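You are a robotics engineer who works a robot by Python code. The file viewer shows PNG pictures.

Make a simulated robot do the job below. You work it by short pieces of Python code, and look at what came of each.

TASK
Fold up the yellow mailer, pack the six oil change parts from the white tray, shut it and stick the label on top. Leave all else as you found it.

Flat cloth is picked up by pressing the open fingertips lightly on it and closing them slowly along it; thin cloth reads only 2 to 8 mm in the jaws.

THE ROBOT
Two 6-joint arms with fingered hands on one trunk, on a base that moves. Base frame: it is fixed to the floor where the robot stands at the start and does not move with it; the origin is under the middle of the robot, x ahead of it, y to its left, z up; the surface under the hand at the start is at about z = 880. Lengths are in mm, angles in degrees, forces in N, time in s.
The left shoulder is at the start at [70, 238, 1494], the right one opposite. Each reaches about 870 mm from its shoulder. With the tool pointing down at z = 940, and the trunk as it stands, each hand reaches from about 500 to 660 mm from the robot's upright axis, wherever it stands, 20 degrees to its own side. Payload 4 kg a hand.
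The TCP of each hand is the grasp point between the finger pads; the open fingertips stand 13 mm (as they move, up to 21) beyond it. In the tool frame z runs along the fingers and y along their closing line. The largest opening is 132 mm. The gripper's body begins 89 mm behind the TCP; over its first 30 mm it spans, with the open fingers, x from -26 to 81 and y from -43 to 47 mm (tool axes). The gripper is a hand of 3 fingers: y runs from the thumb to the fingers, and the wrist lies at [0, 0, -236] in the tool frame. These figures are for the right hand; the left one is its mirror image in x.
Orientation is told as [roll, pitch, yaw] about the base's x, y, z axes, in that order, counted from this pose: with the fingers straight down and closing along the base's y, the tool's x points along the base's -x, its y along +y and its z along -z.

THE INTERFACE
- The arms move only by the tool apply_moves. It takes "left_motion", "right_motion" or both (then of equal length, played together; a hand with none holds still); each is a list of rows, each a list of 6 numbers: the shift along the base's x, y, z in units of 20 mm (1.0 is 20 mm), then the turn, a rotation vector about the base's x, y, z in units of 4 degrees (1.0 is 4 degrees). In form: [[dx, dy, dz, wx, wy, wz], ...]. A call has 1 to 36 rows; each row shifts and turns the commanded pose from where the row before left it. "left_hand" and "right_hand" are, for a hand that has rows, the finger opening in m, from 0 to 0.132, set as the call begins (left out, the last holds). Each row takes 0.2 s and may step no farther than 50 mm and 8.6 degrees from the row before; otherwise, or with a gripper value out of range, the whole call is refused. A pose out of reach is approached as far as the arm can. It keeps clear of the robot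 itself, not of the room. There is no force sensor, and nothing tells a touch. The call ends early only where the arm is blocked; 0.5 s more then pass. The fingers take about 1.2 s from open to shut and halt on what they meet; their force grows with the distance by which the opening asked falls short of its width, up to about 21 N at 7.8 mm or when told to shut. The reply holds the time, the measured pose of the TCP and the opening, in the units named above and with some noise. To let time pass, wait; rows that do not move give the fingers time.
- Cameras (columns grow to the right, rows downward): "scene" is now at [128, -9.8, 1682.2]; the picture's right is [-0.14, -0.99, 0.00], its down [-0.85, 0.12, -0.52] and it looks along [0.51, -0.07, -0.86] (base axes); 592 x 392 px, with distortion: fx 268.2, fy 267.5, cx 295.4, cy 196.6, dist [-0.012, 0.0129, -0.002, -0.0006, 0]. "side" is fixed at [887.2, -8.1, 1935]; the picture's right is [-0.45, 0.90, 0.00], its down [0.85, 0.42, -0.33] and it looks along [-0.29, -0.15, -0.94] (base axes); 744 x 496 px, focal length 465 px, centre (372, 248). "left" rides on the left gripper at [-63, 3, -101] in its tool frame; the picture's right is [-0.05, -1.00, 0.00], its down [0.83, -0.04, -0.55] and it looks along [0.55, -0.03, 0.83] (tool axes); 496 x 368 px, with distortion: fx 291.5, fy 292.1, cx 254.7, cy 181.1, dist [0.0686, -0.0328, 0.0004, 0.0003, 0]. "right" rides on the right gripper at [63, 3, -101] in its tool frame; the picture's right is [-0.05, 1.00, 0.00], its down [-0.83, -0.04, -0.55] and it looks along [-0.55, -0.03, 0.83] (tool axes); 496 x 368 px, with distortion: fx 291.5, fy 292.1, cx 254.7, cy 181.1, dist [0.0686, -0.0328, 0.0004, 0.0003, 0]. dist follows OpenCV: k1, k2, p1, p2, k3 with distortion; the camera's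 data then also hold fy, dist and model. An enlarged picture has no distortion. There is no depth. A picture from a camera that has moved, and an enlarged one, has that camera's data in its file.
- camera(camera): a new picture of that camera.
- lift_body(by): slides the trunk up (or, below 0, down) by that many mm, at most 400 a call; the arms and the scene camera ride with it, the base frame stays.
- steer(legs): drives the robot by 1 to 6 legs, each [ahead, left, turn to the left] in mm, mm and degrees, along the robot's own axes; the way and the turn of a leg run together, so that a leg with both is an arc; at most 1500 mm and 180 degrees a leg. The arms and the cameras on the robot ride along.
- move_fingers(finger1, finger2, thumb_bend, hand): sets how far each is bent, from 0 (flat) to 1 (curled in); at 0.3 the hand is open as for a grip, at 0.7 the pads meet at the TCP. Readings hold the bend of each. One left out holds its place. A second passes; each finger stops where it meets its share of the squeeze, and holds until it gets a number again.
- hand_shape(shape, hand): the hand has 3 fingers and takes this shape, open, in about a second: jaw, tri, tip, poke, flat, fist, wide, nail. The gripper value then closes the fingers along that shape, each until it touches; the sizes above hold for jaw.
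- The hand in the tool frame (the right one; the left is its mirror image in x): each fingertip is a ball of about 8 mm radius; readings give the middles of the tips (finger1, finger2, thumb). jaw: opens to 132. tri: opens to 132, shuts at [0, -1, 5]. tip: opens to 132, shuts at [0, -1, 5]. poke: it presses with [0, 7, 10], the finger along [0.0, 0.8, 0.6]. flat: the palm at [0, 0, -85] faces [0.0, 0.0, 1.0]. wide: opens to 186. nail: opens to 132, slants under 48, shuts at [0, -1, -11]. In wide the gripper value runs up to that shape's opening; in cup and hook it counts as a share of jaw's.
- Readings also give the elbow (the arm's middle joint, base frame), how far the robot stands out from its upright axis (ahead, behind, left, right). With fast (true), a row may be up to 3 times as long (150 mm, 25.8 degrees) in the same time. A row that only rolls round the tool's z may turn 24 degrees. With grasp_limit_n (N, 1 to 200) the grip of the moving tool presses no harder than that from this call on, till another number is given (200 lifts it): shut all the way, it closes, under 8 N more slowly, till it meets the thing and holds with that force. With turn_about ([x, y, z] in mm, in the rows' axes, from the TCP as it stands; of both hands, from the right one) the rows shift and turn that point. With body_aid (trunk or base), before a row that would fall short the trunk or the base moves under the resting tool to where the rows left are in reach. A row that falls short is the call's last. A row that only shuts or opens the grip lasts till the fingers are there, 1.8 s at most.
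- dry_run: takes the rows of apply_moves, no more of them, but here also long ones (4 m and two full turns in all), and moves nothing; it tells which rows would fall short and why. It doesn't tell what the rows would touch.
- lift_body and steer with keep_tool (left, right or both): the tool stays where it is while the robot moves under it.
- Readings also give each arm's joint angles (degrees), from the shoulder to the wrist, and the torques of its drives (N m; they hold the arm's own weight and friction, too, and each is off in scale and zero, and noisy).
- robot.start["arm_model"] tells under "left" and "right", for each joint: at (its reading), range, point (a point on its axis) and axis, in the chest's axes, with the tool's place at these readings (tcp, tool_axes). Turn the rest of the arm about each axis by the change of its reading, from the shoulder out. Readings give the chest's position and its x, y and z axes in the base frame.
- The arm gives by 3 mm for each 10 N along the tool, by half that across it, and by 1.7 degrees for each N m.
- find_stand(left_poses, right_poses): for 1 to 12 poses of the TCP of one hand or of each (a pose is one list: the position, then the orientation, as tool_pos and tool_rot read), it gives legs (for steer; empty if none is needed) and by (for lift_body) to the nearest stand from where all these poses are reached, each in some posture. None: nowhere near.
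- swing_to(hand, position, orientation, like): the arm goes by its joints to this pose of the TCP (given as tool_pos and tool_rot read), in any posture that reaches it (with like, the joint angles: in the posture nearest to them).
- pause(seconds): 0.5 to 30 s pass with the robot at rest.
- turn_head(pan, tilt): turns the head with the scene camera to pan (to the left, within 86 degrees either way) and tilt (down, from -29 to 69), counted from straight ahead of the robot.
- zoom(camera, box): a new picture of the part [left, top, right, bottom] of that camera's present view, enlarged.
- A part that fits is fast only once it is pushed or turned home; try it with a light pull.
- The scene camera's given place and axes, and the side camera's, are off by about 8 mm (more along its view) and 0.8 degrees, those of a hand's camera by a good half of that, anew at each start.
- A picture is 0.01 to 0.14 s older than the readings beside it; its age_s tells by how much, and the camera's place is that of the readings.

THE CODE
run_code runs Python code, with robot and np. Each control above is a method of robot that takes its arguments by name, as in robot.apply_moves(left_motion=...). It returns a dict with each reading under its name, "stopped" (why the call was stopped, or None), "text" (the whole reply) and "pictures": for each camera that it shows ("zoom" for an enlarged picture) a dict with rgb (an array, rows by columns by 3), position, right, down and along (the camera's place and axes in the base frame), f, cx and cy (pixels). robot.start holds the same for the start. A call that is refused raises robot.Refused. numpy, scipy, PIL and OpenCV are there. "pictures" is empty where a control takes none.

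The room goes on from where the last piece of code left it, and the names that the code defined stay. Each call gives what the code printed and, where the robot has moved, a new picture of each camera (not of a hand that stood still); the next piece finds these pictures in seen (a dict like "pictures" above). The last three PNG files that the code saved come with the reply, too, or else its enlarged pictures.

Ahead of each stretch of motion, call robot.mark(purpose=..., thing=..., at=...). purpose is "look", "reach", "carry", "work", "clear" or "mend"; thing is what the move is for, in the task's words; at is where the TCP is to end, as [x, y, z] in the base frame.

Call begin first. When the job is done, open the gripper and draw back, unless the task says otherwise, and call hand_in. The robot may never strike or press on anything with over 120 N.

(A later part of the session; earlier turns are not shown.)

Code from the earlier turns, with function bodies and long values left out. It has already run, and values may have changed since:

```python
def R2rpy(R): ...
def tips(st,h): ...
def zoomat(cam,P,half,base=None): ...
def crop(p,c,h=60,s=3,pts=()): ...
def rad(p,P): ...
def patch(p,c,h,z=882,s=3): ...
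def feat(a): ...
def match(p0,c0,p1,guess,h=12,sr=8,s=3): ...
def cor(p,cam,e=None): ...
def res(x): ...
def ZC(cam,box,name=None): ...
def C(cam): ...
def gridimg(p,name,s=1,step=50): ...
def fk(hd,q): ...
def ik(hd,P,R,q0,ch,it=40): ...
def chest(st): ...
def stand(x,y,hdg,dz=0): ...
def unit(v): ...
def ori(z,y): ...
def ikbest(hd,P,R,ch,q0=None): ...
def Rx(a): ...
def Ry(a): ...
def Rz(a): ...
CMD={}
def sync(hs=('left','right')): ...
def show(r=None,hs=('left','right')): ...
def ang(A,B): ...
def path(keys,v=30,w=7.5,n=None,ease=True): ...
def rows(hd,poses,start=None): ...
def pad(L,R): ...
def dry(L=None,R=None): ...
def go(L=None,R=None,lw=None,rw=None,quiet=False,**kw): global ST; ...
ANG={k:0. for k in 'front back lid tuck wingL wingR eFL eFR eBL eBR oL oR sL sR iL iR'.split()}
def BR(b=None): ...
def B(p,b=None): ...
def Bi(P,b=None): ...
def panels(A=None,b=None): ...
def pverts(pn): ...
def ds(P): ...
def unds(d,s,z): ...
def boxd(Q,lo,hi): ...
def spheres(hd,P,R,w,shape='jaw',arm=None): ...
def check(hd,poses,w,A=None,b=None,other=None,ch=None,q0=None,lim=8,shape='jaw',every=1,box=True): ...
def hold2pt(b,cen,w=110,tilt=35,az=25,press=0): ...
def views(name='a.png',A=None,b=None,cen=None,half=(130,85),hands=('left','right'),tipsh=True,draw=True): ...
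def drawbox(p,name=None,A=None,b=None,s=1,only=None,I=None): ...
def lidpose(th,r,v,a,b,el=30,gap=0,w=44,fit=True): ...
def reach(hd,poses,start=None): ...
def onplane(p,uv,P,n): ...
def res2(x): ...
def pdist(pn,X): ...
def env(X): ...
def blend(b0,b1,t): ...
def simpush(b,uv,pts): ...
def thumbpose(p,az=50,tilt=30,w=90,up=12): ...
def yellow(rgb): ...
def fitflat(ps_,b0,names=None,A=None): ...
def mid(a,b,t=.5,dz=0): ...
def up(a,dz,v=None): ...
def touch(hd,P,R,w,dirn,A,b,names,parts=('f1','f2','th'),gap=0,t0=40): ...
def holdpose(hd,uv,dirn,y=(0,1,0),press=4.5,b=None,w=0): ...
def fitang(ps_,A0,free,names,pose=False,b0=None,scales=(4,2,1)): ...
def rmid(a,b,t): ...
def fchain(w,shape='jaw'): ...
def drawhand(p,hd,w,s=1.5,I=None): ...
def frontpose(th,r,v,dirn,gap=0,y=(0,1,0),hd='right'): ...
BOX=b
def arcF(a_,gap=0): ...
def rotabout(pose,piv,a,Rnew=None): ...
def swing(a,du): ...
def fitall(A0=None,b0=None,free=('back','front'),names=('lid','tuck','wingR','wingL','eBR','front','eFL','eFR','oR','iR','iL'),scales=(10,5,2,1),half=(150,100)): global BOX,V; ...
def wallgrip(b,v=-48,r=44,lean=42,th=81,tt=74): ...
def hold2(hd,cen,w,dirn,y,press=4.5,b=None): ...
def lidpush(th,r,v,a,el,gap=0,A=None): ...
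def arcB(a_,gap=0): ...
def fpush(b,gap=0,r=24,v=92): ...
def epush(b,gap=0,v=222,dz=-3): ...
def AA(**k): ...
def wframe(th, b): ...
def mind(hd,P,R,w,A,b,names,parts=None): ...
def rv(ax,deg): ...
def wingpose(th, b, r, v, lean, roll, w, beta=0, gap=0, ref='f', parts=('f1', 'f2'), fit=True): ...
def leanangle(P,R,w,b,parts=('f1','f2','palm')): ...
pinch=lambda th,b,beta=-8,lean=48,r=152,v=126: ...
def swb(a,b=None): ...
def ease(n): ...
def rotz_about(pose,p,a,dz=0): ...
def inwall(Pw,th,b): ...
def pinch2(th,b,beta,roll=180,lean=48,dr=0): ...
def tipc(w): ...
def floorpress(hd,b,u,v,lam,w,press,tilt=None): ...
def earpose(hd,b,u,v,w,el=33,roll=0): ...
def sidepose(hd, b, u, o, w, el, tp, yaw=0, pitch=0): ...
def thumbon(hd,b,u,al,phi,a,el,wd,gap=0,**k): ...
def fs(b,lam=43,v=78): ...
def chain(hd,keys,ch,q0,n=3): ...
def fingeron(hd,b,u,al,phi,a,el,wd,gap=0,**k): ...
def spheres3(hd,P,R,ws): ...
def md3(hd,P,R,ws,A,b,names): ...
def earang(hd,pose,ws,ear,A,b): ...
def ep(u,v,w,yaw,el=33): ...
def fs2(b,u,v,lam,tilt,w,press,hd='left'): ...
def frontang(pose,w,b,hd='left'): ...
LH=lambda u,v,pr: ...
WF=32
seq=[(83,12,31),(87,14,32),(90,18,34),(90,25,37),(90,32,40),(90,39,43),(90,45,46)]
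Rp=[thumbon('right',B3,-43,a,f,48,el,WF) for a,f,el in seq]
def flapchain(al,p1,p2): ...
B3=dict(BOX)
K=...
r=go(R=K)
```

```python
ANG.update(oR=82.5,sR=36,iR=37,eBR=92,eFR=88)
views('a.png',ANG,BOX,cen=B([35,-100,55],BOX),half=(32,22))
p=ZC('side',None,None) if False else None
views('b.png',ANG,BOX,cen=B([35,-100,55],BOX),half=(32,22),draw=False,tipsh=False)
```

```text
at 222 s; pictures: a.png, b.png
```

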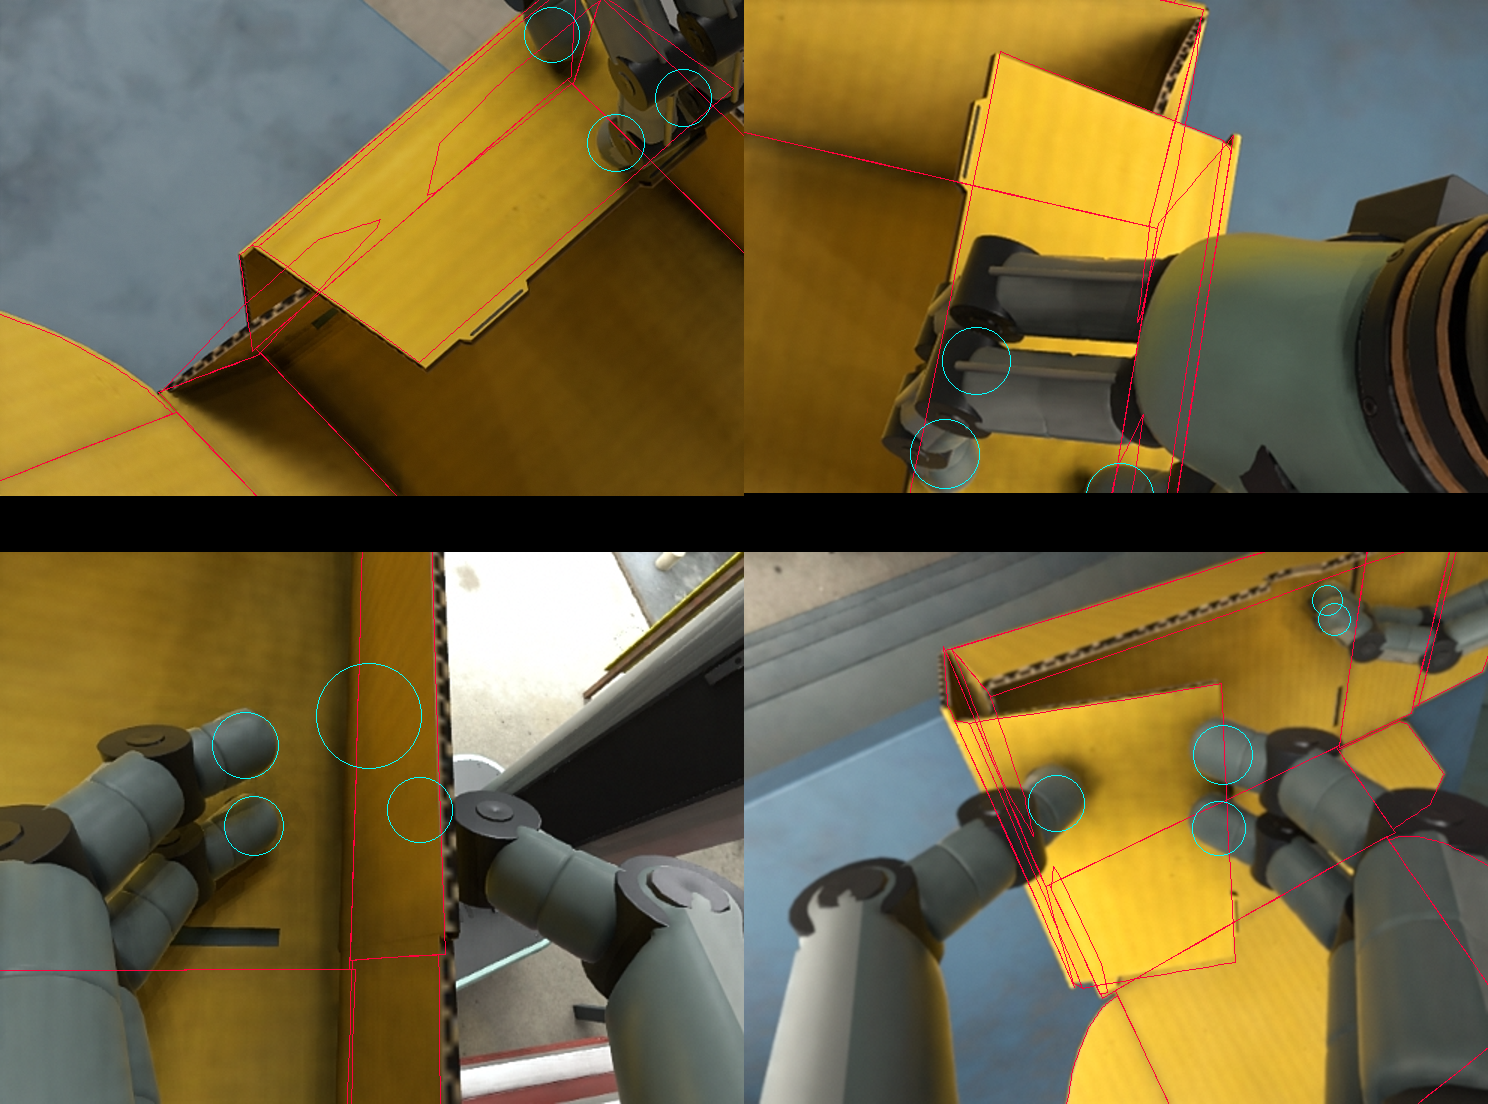

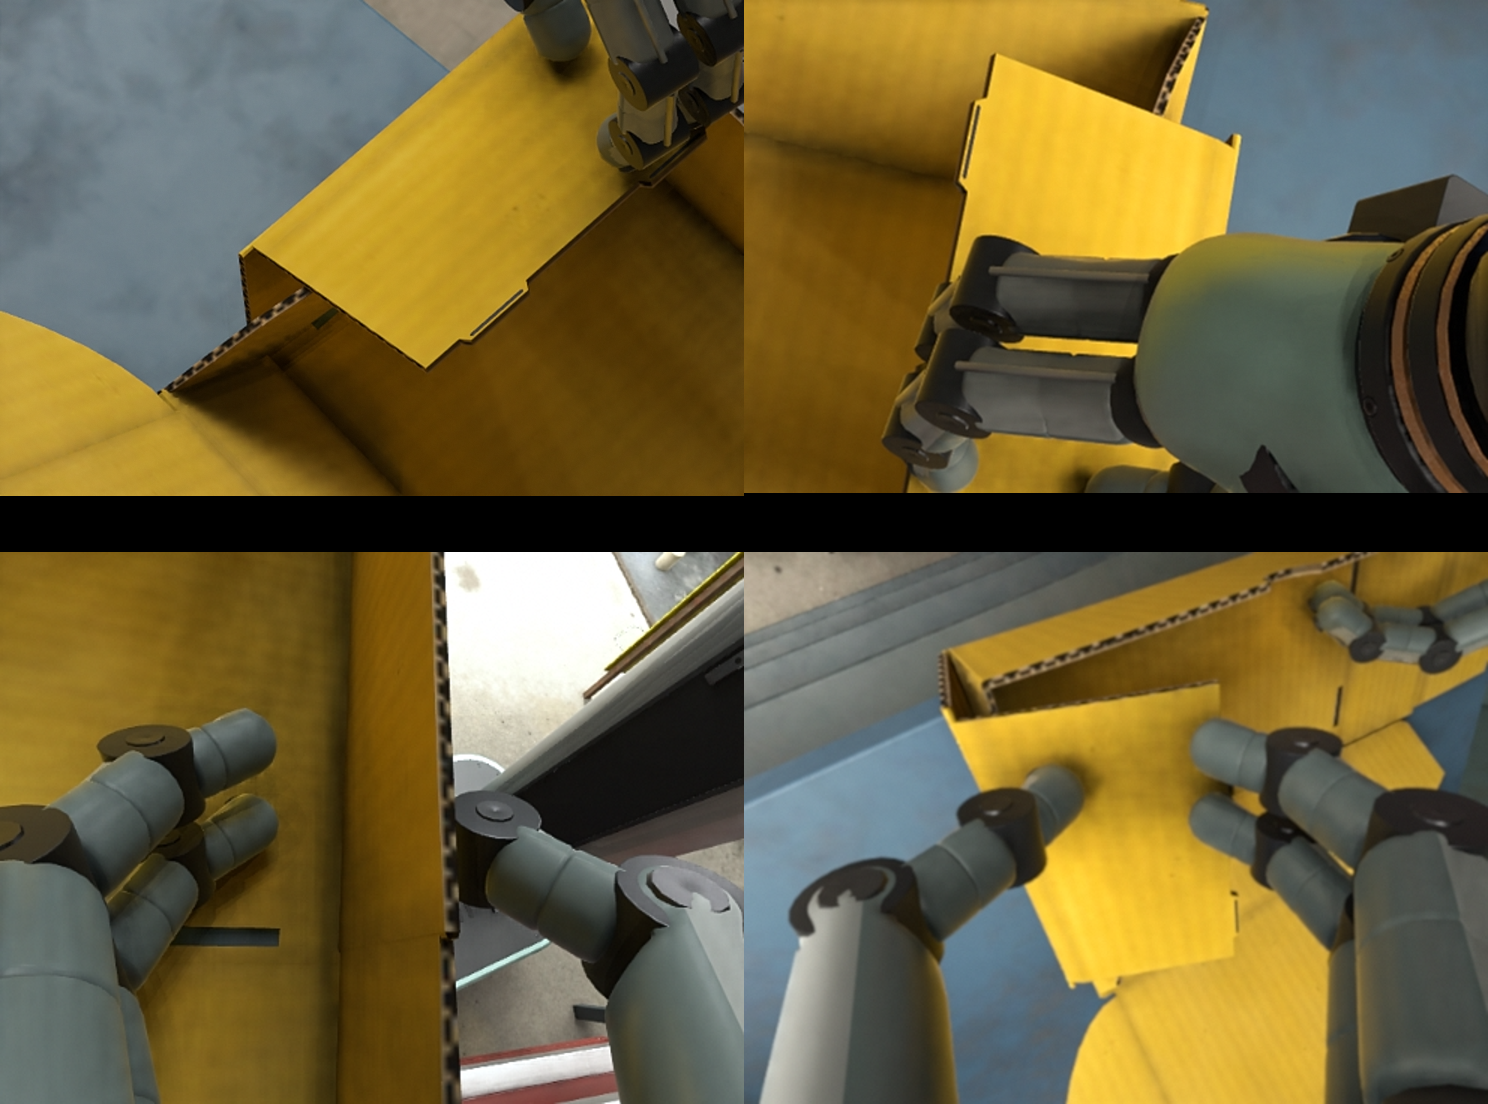

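```python
r=robot.move_fingers(finger1=0.69,finger2=0.69,hand='right'); ST=r; show(r,('right',)); print(r['right_bend'])
print([Bi(t,BOX).round(0) for t in tips(ST,'right')])
views('a.png',ANG,BOX,cen=B([0,-95,65],BOX),half=(50,35))
```

```text
t 222.9 stopped None base [170.4, 75.6, 0.1] chest z 1473.5
right [477.4 -57.9 985.3] err [2.2 0.8 3.2] [ 0.3 -0.4 -0. ] w 17.8 q [-30.   -3.2 128.2  20.3 -85.2 -61. ] 
    tq [-1.61, -1.25, 4.38, -0.01, -0.08, -0.1] tips [[11.9, 5.3, 3.2], [-12.6, 9.9, 4.9], [0.3, -26.6, 4.0]]
[0.71, 0.69, 0.59]
[array([-48., -81., 102.]), array([-23., -80., 103.]), array([ -40., -110.,   87.])]
at 223 s; pictures: scene, right, side, a.png
```

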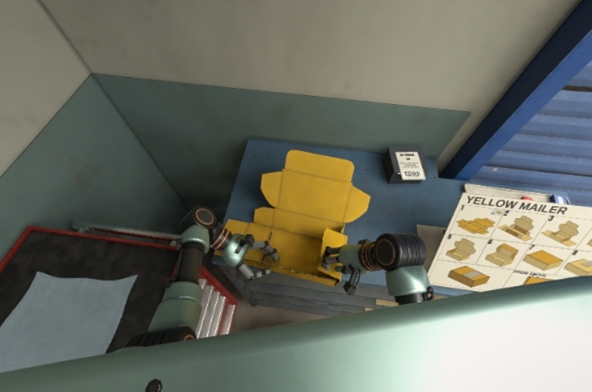

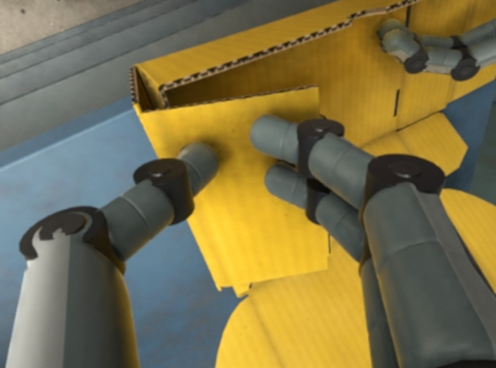

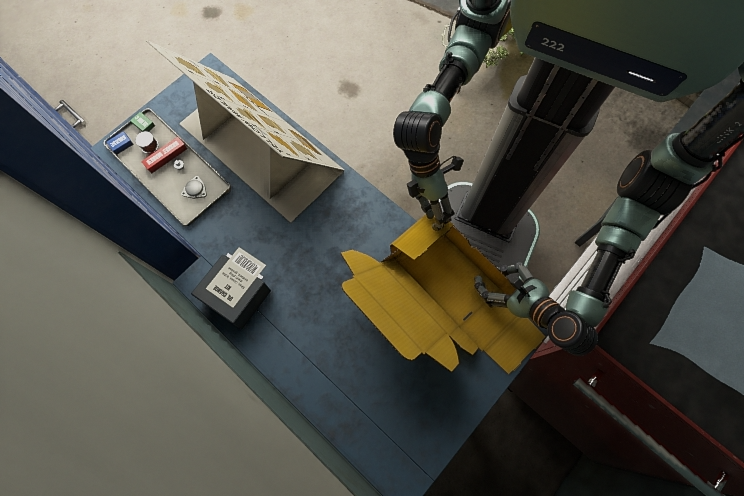

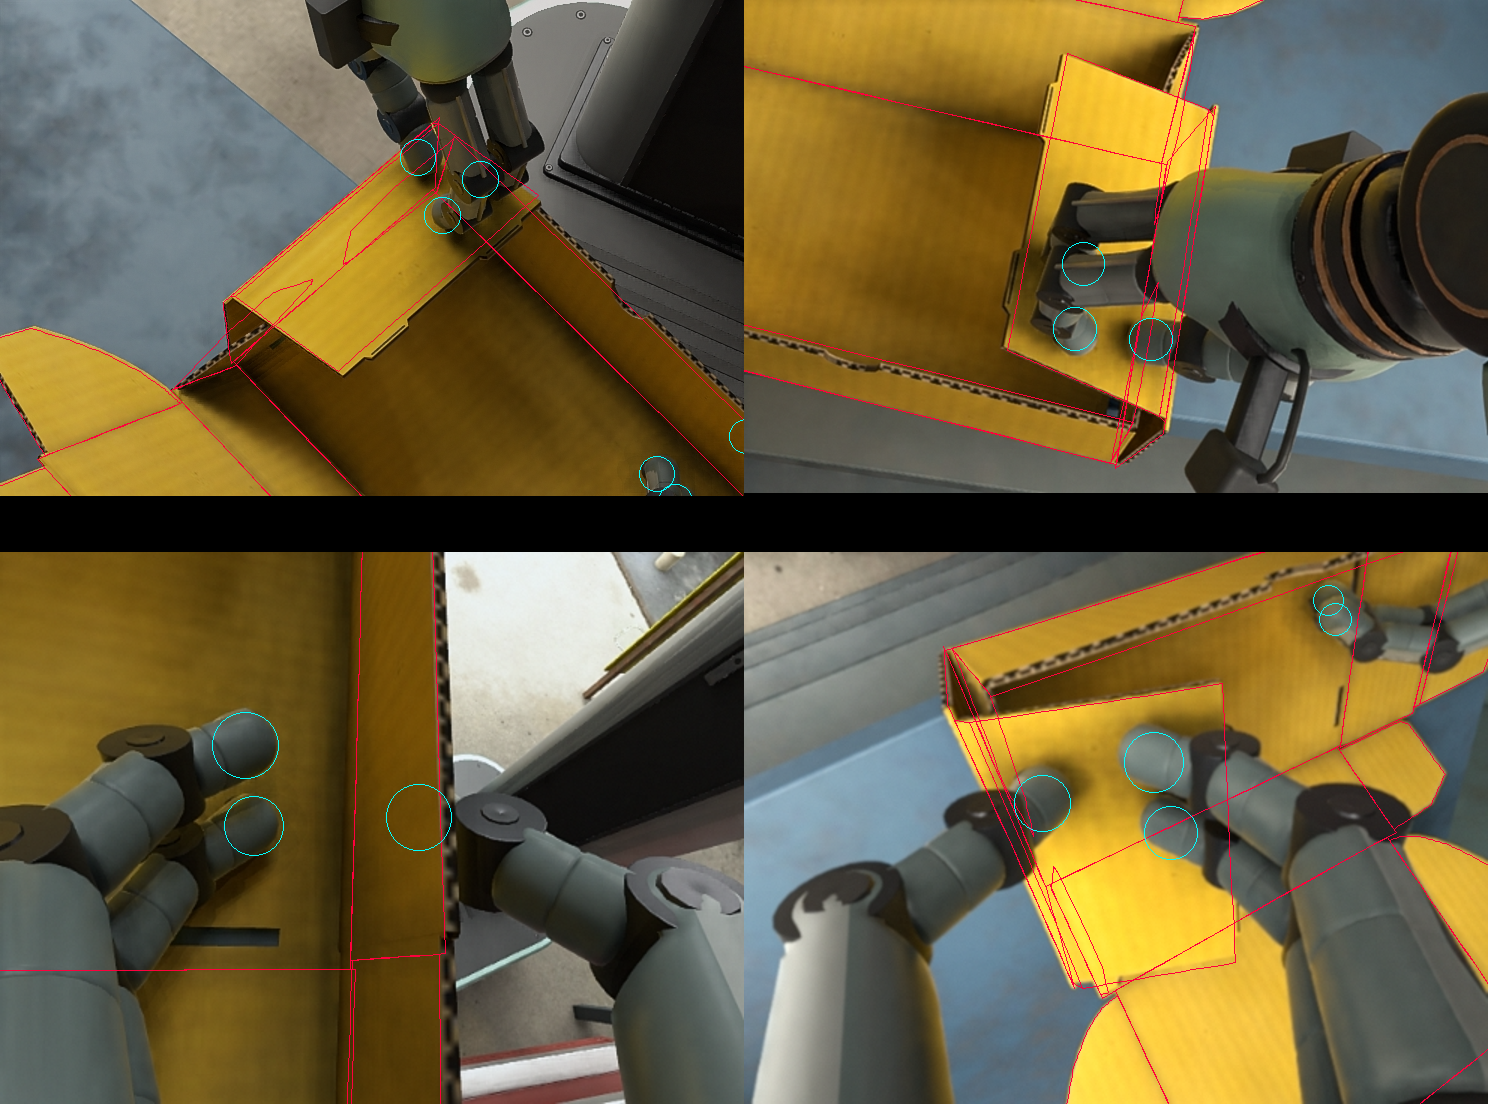

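```python
P,R=CMD['right']
d=BR(BOX)@np.array([0,1.0,0])
p1=(P+d*3.0+[0,0,3],R); p2=(P+d*1.5+[0,0,8],R)
robot.mark(purpose='work',thing='yellow mailer (roll the right side wall over)',at=[float(x) for x in p2[0].round()])
r=go(R=[p1,p2])
r=robot.move_fingers(thumb_bend=0.36,hand='right'); ST=r; show(r,('right',)); print(r['right_bend'])
print([Bi(t,BOX).round(0) for t in tips(ST,'right')])
ANG.update(oR=85,sR=32,iR=32,eBR=98)
views('a.png',ANG,BOX,cen=B([0,-95,65],BOX),half=(50,35))
```

```text
t 224.5 stopped None base [170.4, 75.6, 0.1] chest z 1471.8
right [479.5 -58.  988.5] err [ 3.7 -0.6 -1.6] [ 0.8 -0.5 -0. ] w 26.3 q [-29.5  -2.8 128.7  20.8 -86.  -60.5] 
    tq [0.3, -0.31, 6.34, 0.24, 0.18, 0.02] tips [[11.9, 8.7, 4.1], [-12.6, 9.9, 4.9], [-0.8, -30.4, 5.1]]
t 225.9 stopped None base [170.4, 75.6, 0.1] chest z 1471.8
right [479.4 -58.2 988.3] err [ 3.6 -0.8 -1.8] [ 0.5 -0.5  0.1] w 62.8 q [-29.5  -2.8 128.7  20.8 -86.  -60.5] 
    tq [0.48, -1.41, 6.57, 0.33, 0.11, 0.05] tips [[11.8, 9.7, 4.6], [-12.3, 9.1, 5.0], [0.3, -67.0, 4.2]]
[0.69, 0.69, 0.38]
[array([-45., -76., 106.]), array([-21., -80., 105.]), array([ -43., -146.,   72.])]
at 226 s; pictures: scene, right, side, a.png
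```

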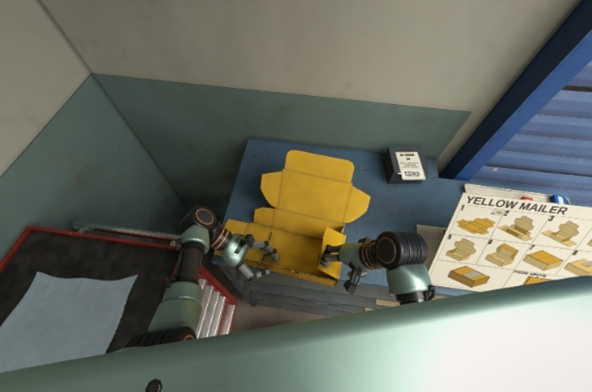

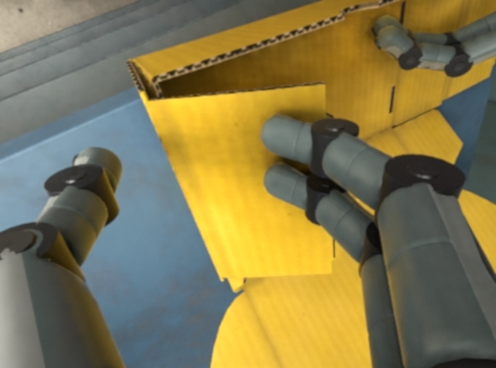

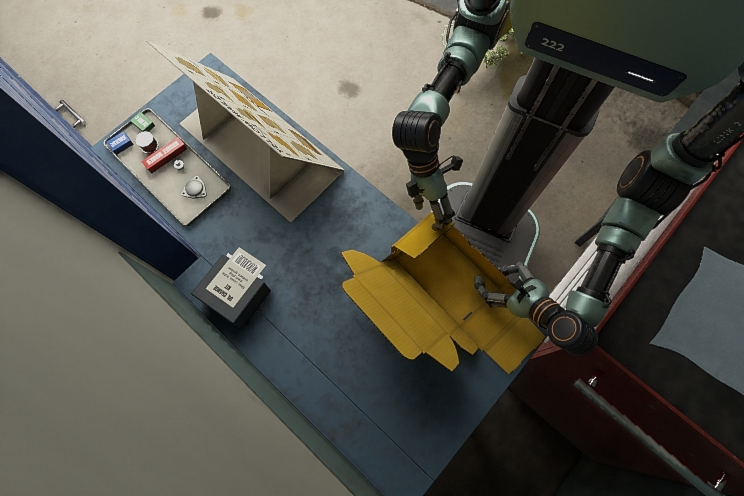

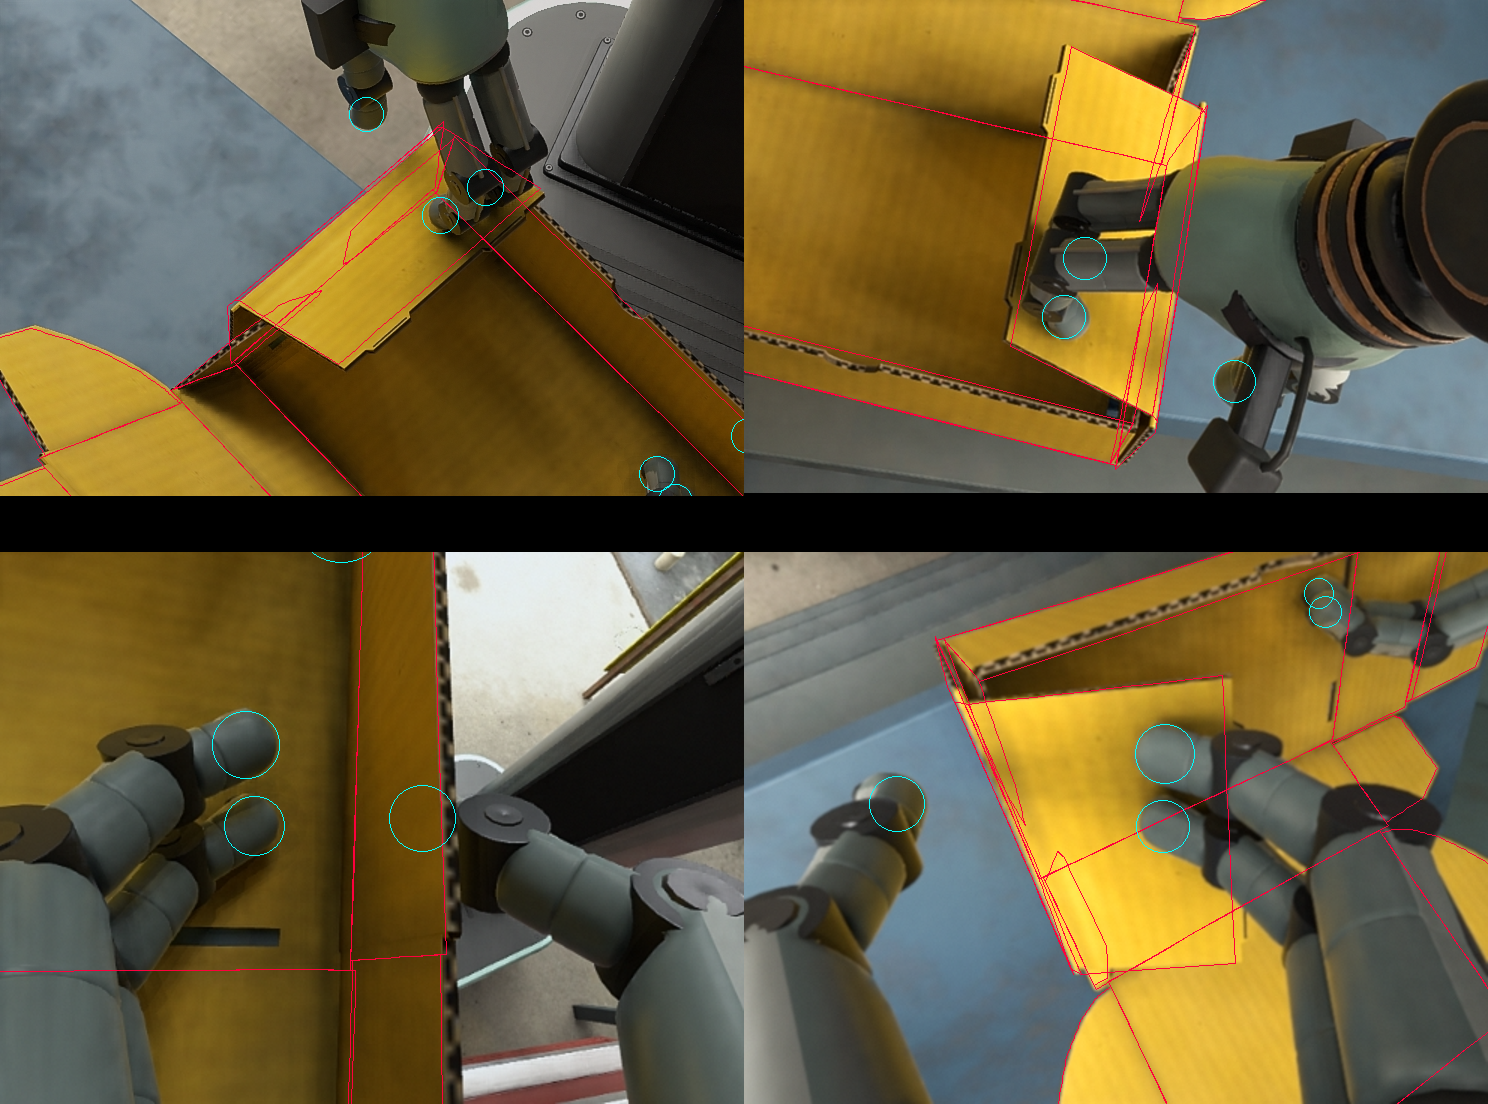

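```python
B3=dict(BOX); ANG.update(oR=86,sR=32,iR=33,back=51,front=82)
def thumbpress(b,u,v,lam,tilt,w,press,yaw=0):
    z=np.array([0,-np.sin(np.radians(lam)),-np.cos(np.radians(lam))])
    Rr=Rz(yaw)@Ry(tilt)@ori(z,np.array([1.,0,0])); y,zz=tipc(w)
    return B(np.array([u,v,9.5-press])-Rr@np.array([0,-y,zz]),b),BR(b)@Rr
ch=chest(ST); qL=np.array(ST['left_joint angles'])
def backang(pose,ws,b):
    for f in np.arange(110,40,-1.):
        nm,X,rr=spheres3('left',pose[0],pose[1],ws); pn=panels(AA(back=f),b); H,er,ev,en=wframe(f,b)
        idx=[i for i,n in enumerate(nm) if n[0]=='f' and (X[i]-H)@en>0]
        if not idx: continue
        best=min((float((np.asarray(pdist(pn[k],X[idx]))-rr[idx]).min()),k,idx[int((np.asarray(pdist(pn[k],X[idx]))-rr[idx]).argmin())]) for k in ('eBL','back','wingL'))
        if best[0]<=0: return f,best[1],nm[best[2]],best[2]
for (u,v,lam,tilt) in [(-25,143,52,-8),(-22,145,54,-6),(-18,145,54,-6),(-18,150,54,-8)]:
    ps=thumbpress(B3,u,v,lam,tilt,132,0); q,e,_=ik('left',*ps,qL,ch); nm,X,rr=spheres('left',*ps,132)
    print((u,v,lam,tilt),'f1',Bi(X[0],B3).round(0),'f2',Bi(X[11],B3).round(0),q.round(0),round(e,1),mind('left',*ps,132,ANG,B3,['eBL','wingL','back','lid']))
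    print('   ',[(w_,backang(ps,(w_,w_,132),B3)) for w_ in (132,100,70,40,25)], mind('left',*ps,50,AA(back=90),B3,['wingL','lid','eBL'],('palm','cam','neck','lamp')))
```

```text
(-25, 143, 52, -8) f1 [121. 136.  40.] f2 [124. 150.  21.] [ 31.  -1.   0.  33.  49. -85. -39.] 0.0 (-2.5, 'eBL', 'f1', 9)
    [(132, (np.float64(54.0), 'eBL', 'f1', 8)), (100, (np.float64(64.0), 'eBL', 'f1', 8)), (70, (np.float64(72.0), 'eBL', 'f1', 8)), (40, (np.float64(91.0), 'eBL', 'f1tip', 0)), (25, (np.float64(110.0), 'eBL', 'f2tip', 11))] (18.9, 'wingL', 'cam', 43)
(-22, 145, 54, -6) f1 [125. 138.  35.] f2 [127. 152.  15.] [ 40.  -1.   0.  14.  51. -82. -45.] 2.1 (1.4, 'eBL', 'f1', 8)
    [(132, (np.float64(48.0), 'eBL', 'f1', 8)), (100, (np.float64(59.0), 'eBL', 'f1', 8)), (70, (np.float64(66.0), 'eBL', 'f1', 8)), (40, (np.float64(84.0), 'eBL', 'f1tip', 0)), (25, (np.float64(104.0), 'eBL', 'f2tip', 11))] (17.9, 'wingL', 'cam', 43)
(-18, 145, 54, -6) f1 [129. 138.  35.] f2 [131. 152.  15.] [ 49.  -1.   0.   2.  52. -76. -51.] 4.8 (5.1, 'eBL', 'f1', 8)
    [(132, (np.float64(42.0), 'eBL', 'f1', 9)), (100, (np.float64(54.0), 'eBL', 'f1', 8)), (70, (np.float64(62.0), 'eBL', 'f1', 8)), (40, (np.float64(77.0), 'eBL', 'f1tip', 0)), (25, (np.float64(91.0), 'eBL', 'f1tip', 0))] (15.5, 'wingL', 'cam', 43)
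(-18, 150, 54, -8) f1 [128. 143.  40.] f2 [131. 157.  21.] [ 41.  -0.   0.  13.  52. -81. -47.] 0.9 (6.6, 'eBL', 'f1', 9)
    [(132, None), (100, (np.float64(55.0), 'eBL', 'f1', 9)), (70, (np.float64(64.0), 'eBL', 'f1', 9)), (40, (np.float64(80.0), 'eBL', 'f1tip', 0)), (25, (np.float64(92.0), 'eBL', 'f1tip', 0))] (22.1, 'wingL', 'cam', 43)
at 226 s; pictures: none, as the robot has not moved
```

```python
TP=lambda u,v,pr: thumbpress(B3,u,v,51,-8,132,pr)
P,R=CMD['left']
La=path([CMD['left'],(P+[0,0,22],R),(P+np.array([0,0,78])+BR(B3)@np.array([12,45,0]),rmid(R,TP(0,0,0)[1],0.3))],v=22,ease=False)
Lb=path([La[-1],TP(-38,185,-68),TP(-25,196,-22),(*TP(-25,170,-6),14),(*TP(-26,145,-2),12),(*TP(-26,144,4.5),8)],v=26,ease=False)
q=check('left',La,62,ANG,B3,lim=10); q=check('left',Lb,132,ANG,B3,lim=10,q0=q)
print(reach('left',La+Lb)[:200])
```

```text
0 [507 107 926] [   8   -7   70   39 -106  -11]  
1 [509 109 943] [   6   -7   75   40 -108  -10]  
2 [514 117 958] [   6   -6   79   41 -110   -9]  
3 [523 129 972] [   6   -4   81   44 -111   -9]  
4 [535 144 985] [   8   -2   82   47 -112   -9]  
0 [568 152 984] [  12    0   76   48 -109  -12]  
1 [597 159 983] [  16    1   71   49 -106  -16]  
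2 [621 164 980] [  20    2   66   50 -104  -20]  
3 [639 169 977] [  22    3   61   51 -101  -24]  
4 [652 173 970] [ 24   3  57  52 -98 -28]  
5 [662 176 942] [ 30   3  43  51 -93 -35]  
6 [664 176 924] [ 33   3  33  51 -89 -40]  
7 [660 165 916] [ 33   2  32  50 -88 -40]  
8 [655 152 911] [ 32   1  33  49 -87 -40]  eBL:f1tip:8 oL:thtip:7
9 [649 140 910] [ 30   0  36  49 -87 -38]  table:thtip:9 eBL:f1:2 oL:thtip:5
10 [645 131 908] [ 29  -1  37  48 -86 -37]  table:thtip:7 eBL:f1:-2 oL:thtip:3
11 [644 129 901] [ 30  -1  34  48 -85 -39]  table:thtip:0 eBL:f1:-4 oL:thtip:-4
every row is in reach
left fingertips at the last pose, as now bent (base frame): [[674.0, 104.0, 913.0], [683.0, 116.0, 894.0], [641.0, 133.0, 903.0]]
at 226 s; pictures: scene, side
```

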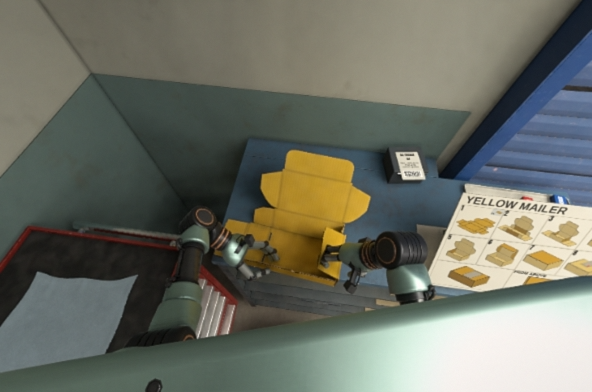

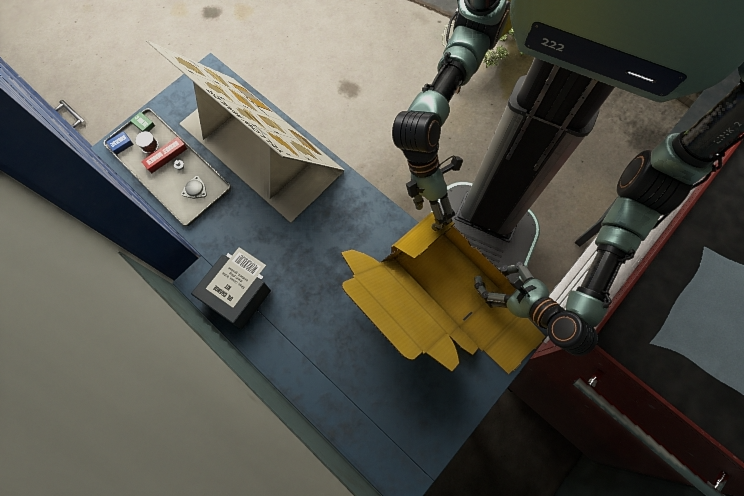

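```python
robot.mark(purpose='reach',thing='yellow mailer (back wall, to hold it upright)',at=[float(x) for x in Lb[-1][0].round()])
r=go(L=La,lw=62)
fitall(AA(),B3,free=('back',),names=('lid','tuck','wingR','wingL','iL','oL'),scales=(8,4,2,1))
views('a.png',ANG,BOX,cen=B([0,-20,50],BOX),half=(90,62))
```

```text
t 227.8 stopped None base [170.4, 75.6, 0.1] chest z 1473.0
left [534.3 143.5 983.6] err [-1.  -0.8 -1.2] [ 0.1  0.  -0.3] w 61.2 q [   6.3   -1.8   84.2   46.7 -112.4   -8.5] 
    tq [8.36, -0.69, 5.71, 0.61, -0.07, 0.02] tips [[-12.0, 38.8, 4.9], [12.8, 39.6, 6.2], [0.2, -40.3, 2.8]]
{'back': 51.6} [549.9  17.4 -23.9] inliers 0.72
tips L [[-26.0, 99.0, 102.0], [-28.0, 113.0, 82.0], [-105.0, 106.0, 104.0]] R [[-43.0, -88.0, 104.0], [-19.0, -87.0, 105.0], [-39.0, -154.0, 71.0]]
at 228 s; pictures: scene, right, left, side, a.png
```

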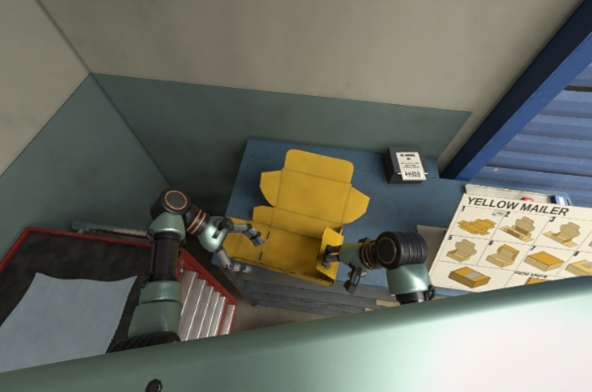

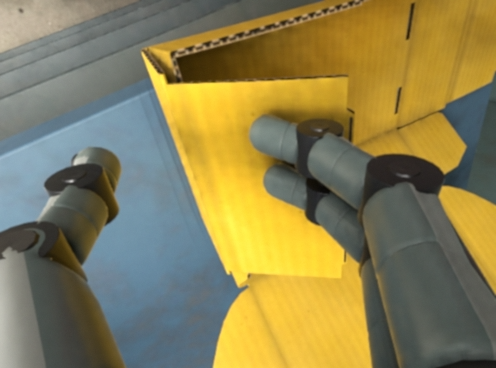

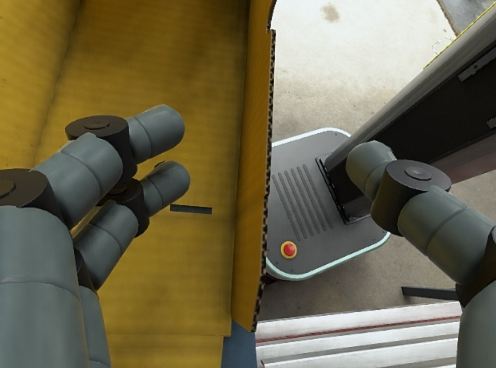

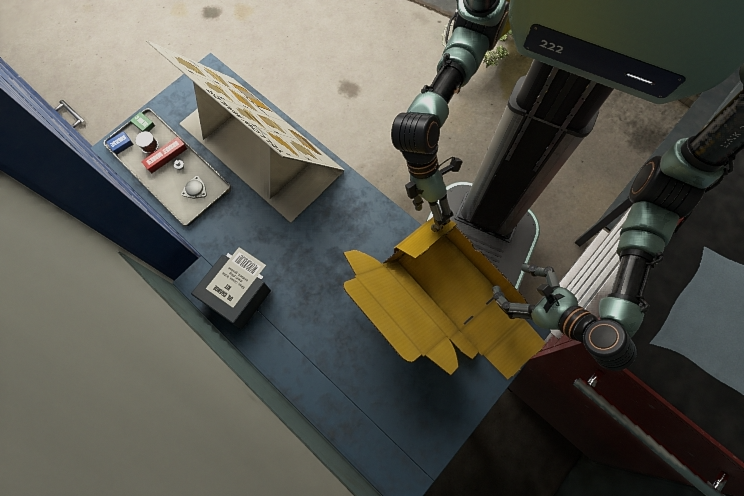

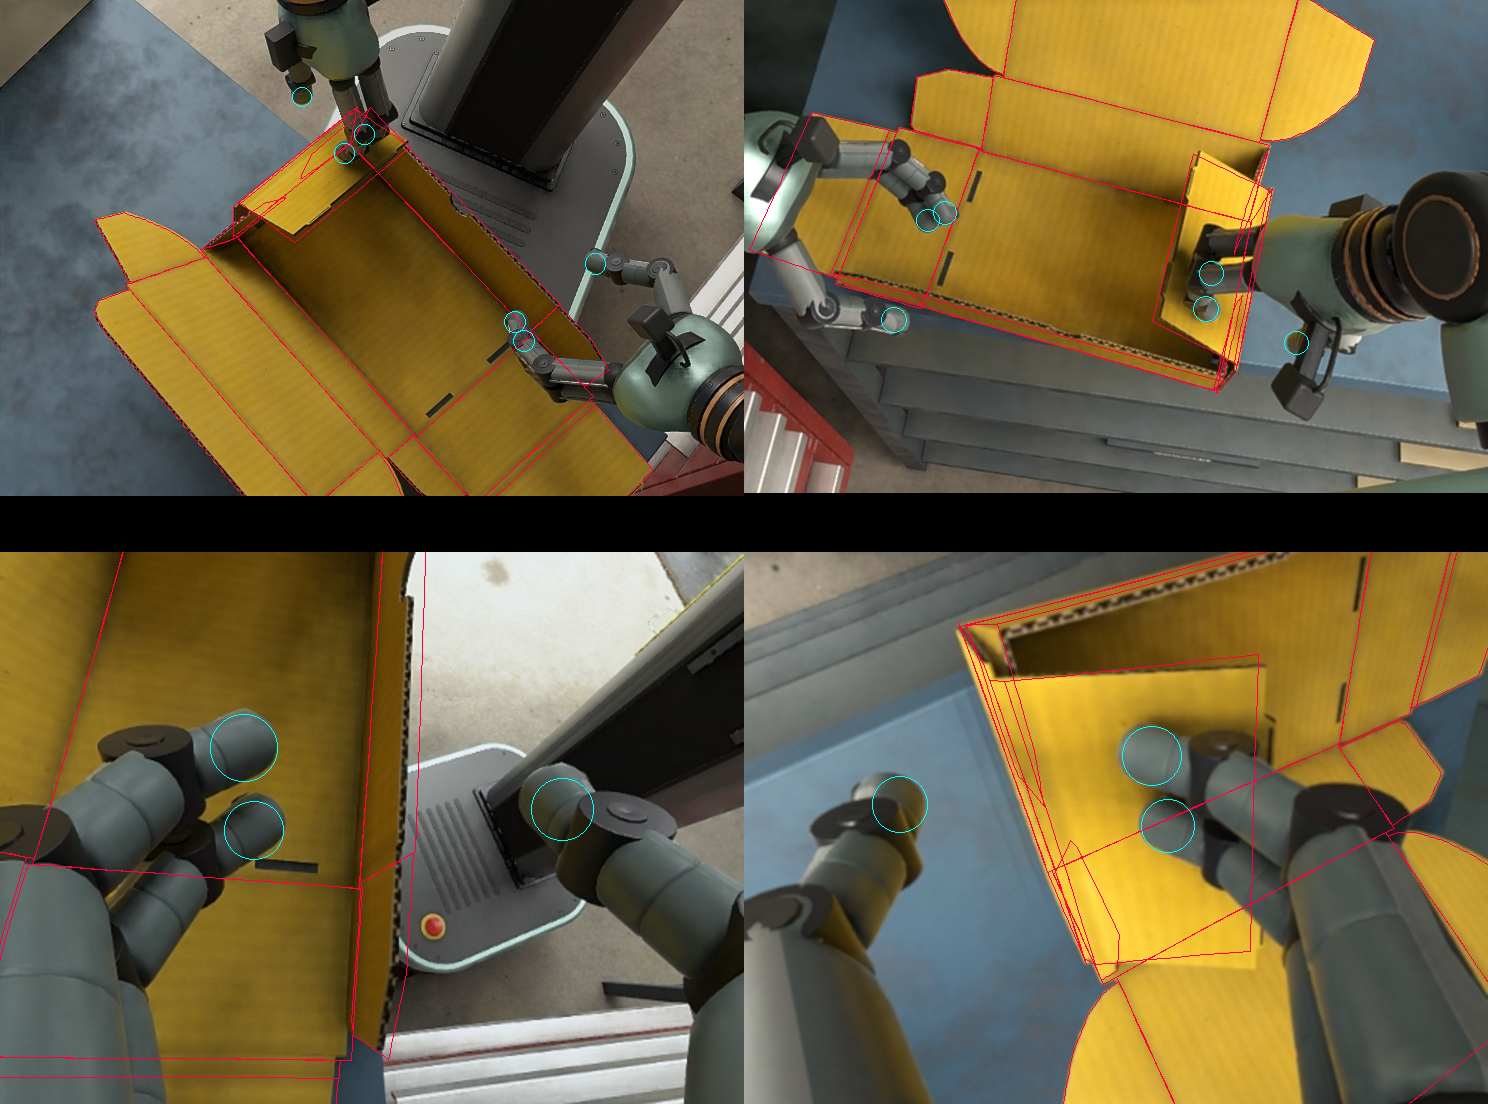

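```python
B3=dict(BOX); ANG.update(front=86,oR=87,sR=29,iR=29)
TP=lambda u,v,pr: thumbpress(B3,u,v,50,-9,132,pr)
Lb=path([CMD['left'],TP(-38,183,-68),TP(-22,193,-22),(*TP(-22,168,-6),14),(*TP(-23,146,-2),12),(*TP(-23,145,4.5),8)],v=26)
q=check('left',Lb,132,ANG,B3,lim=8)
print(backang(Lb[-1],(132,132,132),B3),[(w_,backang(TP(-23,145,0),(w_,w_,132),B3)[:1]) for w_ in (70,50,40,35,30)])
t=reach('left',Lb); print(t[:200])
```

```text
0 [552 149 985] [   9   -1   80   48 -111  -10]  
1 [583 157 984] [  14    1   74   49 -108  -14]  
2 [610 163 982] [  18    2   69   49 -106  -18]  
3 [632 169 980] [  21    2   64   50 -103  -23]  
4 [650 172 977] [  24    3   59   51 -100  -27]  
5 [664 175 968] [ 27   3  53  51 -98 -31]  
6 [674 176 939] [ 33   3  38  50 -92 -39]  
7 [675 174 924] [ 37   3  28  49 -88 -43]  
8 [670 163 916] [ 36   2  27  49 -86 -43]  
9 [665 150 912] [ 35   1  29  48 -86 -42]  oL:thtip:6
10 [658 138 910] [ 32  -1  33  48 -86 -40]  eBL:f1:3 oL:thtip:5
11 [656 133 907] [ 32  -1  32  47 -85 -41]  table:thtip:4 eBL:f1:0 oL:thtip:1
12 [656 133 902] [ 33  -1  29  47 -84 -42]  table:thtip:0 eBL:f1:-1 oL:thtip:-4
(np.float64(53.0), 'eBL', 'f1', 8) [(70, (np.float64(71.0),)), (50, (np.float64(81.0),)), (40, (np.float64(88.0),)), (35, (np.float64(92.0),)), (30, (np.float64(96.0),))]
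every row is in reach
left fingertips at the last pose, as now bent (base frame): [[685.0, 106.0, 914.0], [693.0, 118.0, 896.0], [618.0, 146.0, 894.0]]
at 228 s; pictures: scene, side
```

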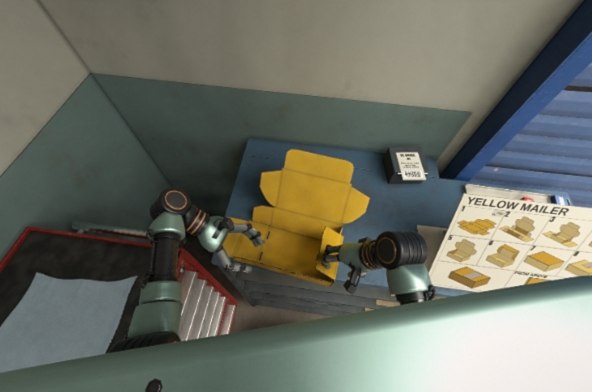

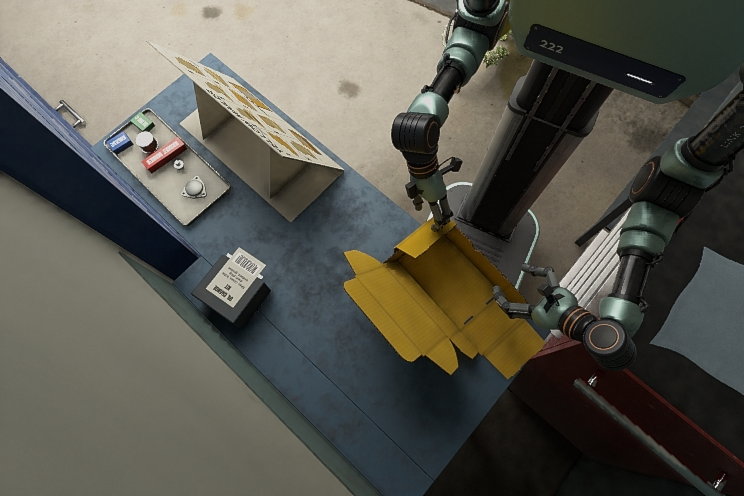

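```python
r=go(L=Lb,lw=132)
print([Bi(t,B3).round(0) for t in tips(ST,'left')])
robot.mark(purpose='work',thing='yellow mailer (raise the back wall upright)',at=[float(x) for x in Lb[-1][0].round()])
r=robot.move_fingers(finger1=0.57,finger2=0.57,hand='left'); ST=r; show(r,('left',)); print(r['left_bend'])
fitall(AA(back=80),B3,free=('back',),names=('lid','tuck','wingR','wingL','iL','oL'),scales=(20,10,4,2,1))
views('a.png',ANG,BOX,cen=B([20,10,50],BOX),half=(90,62))
```

```text
t 230.9 stopped None base [170.5, 75.6, 0.1] chest z 1475.7
left [656.4 132.6 905.9] err [ 0.5 -0.3  3.5] [ 0.2  0.6 -0.3] w 131.5 q [ 33.   -1.1  30.6  47.1 -84.8 -41.1] 
    tq [6.84, 0.0, 1.56, -1.42, 0.32, -0.48] tips [[-12.1, 75.7, 5.6], [12.5, 74.7, 3.8], [0.3, -75.7, 3.9]]
[array([125., 136.,  40.]), array([126., 153.,  22.]), array([-24., 146.,   9.])]
t 232.3 stopped None base [170.4, 75.6, 0.1] chest z 1475.5
left [656.  132.5 905.4] err [ 0.1 -0.4  3. ] [ 0.3  0.9 -0.3] w 137.4 q [ 33.2  -1.2  30.2  46.8 -84.9 -41. ] 
    tq [6.68, -0.19, 2.87, -1.01, 0.2, -0.48] tips [[-12.2, 75.9, 2.9], [11.8, 76.1, 2.8], [0.0, -76.1, 3.0]]
[0.28, 0.29, 0.31]
{'back': 42.5} [541.4  21.6 -35.8] inliers 0.72
tips L [[103.0, 162.0, 41.0], [102.0, 178.0, 22.0], [-45.0, 139.0, 10.0]] R [[-15.0, -89.0, 106.0], [9.0, -87.0, 104.0], [4.0, -159.0, 72.0]]
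at 232 s; pictures: scene, right, left, side, a.png
```

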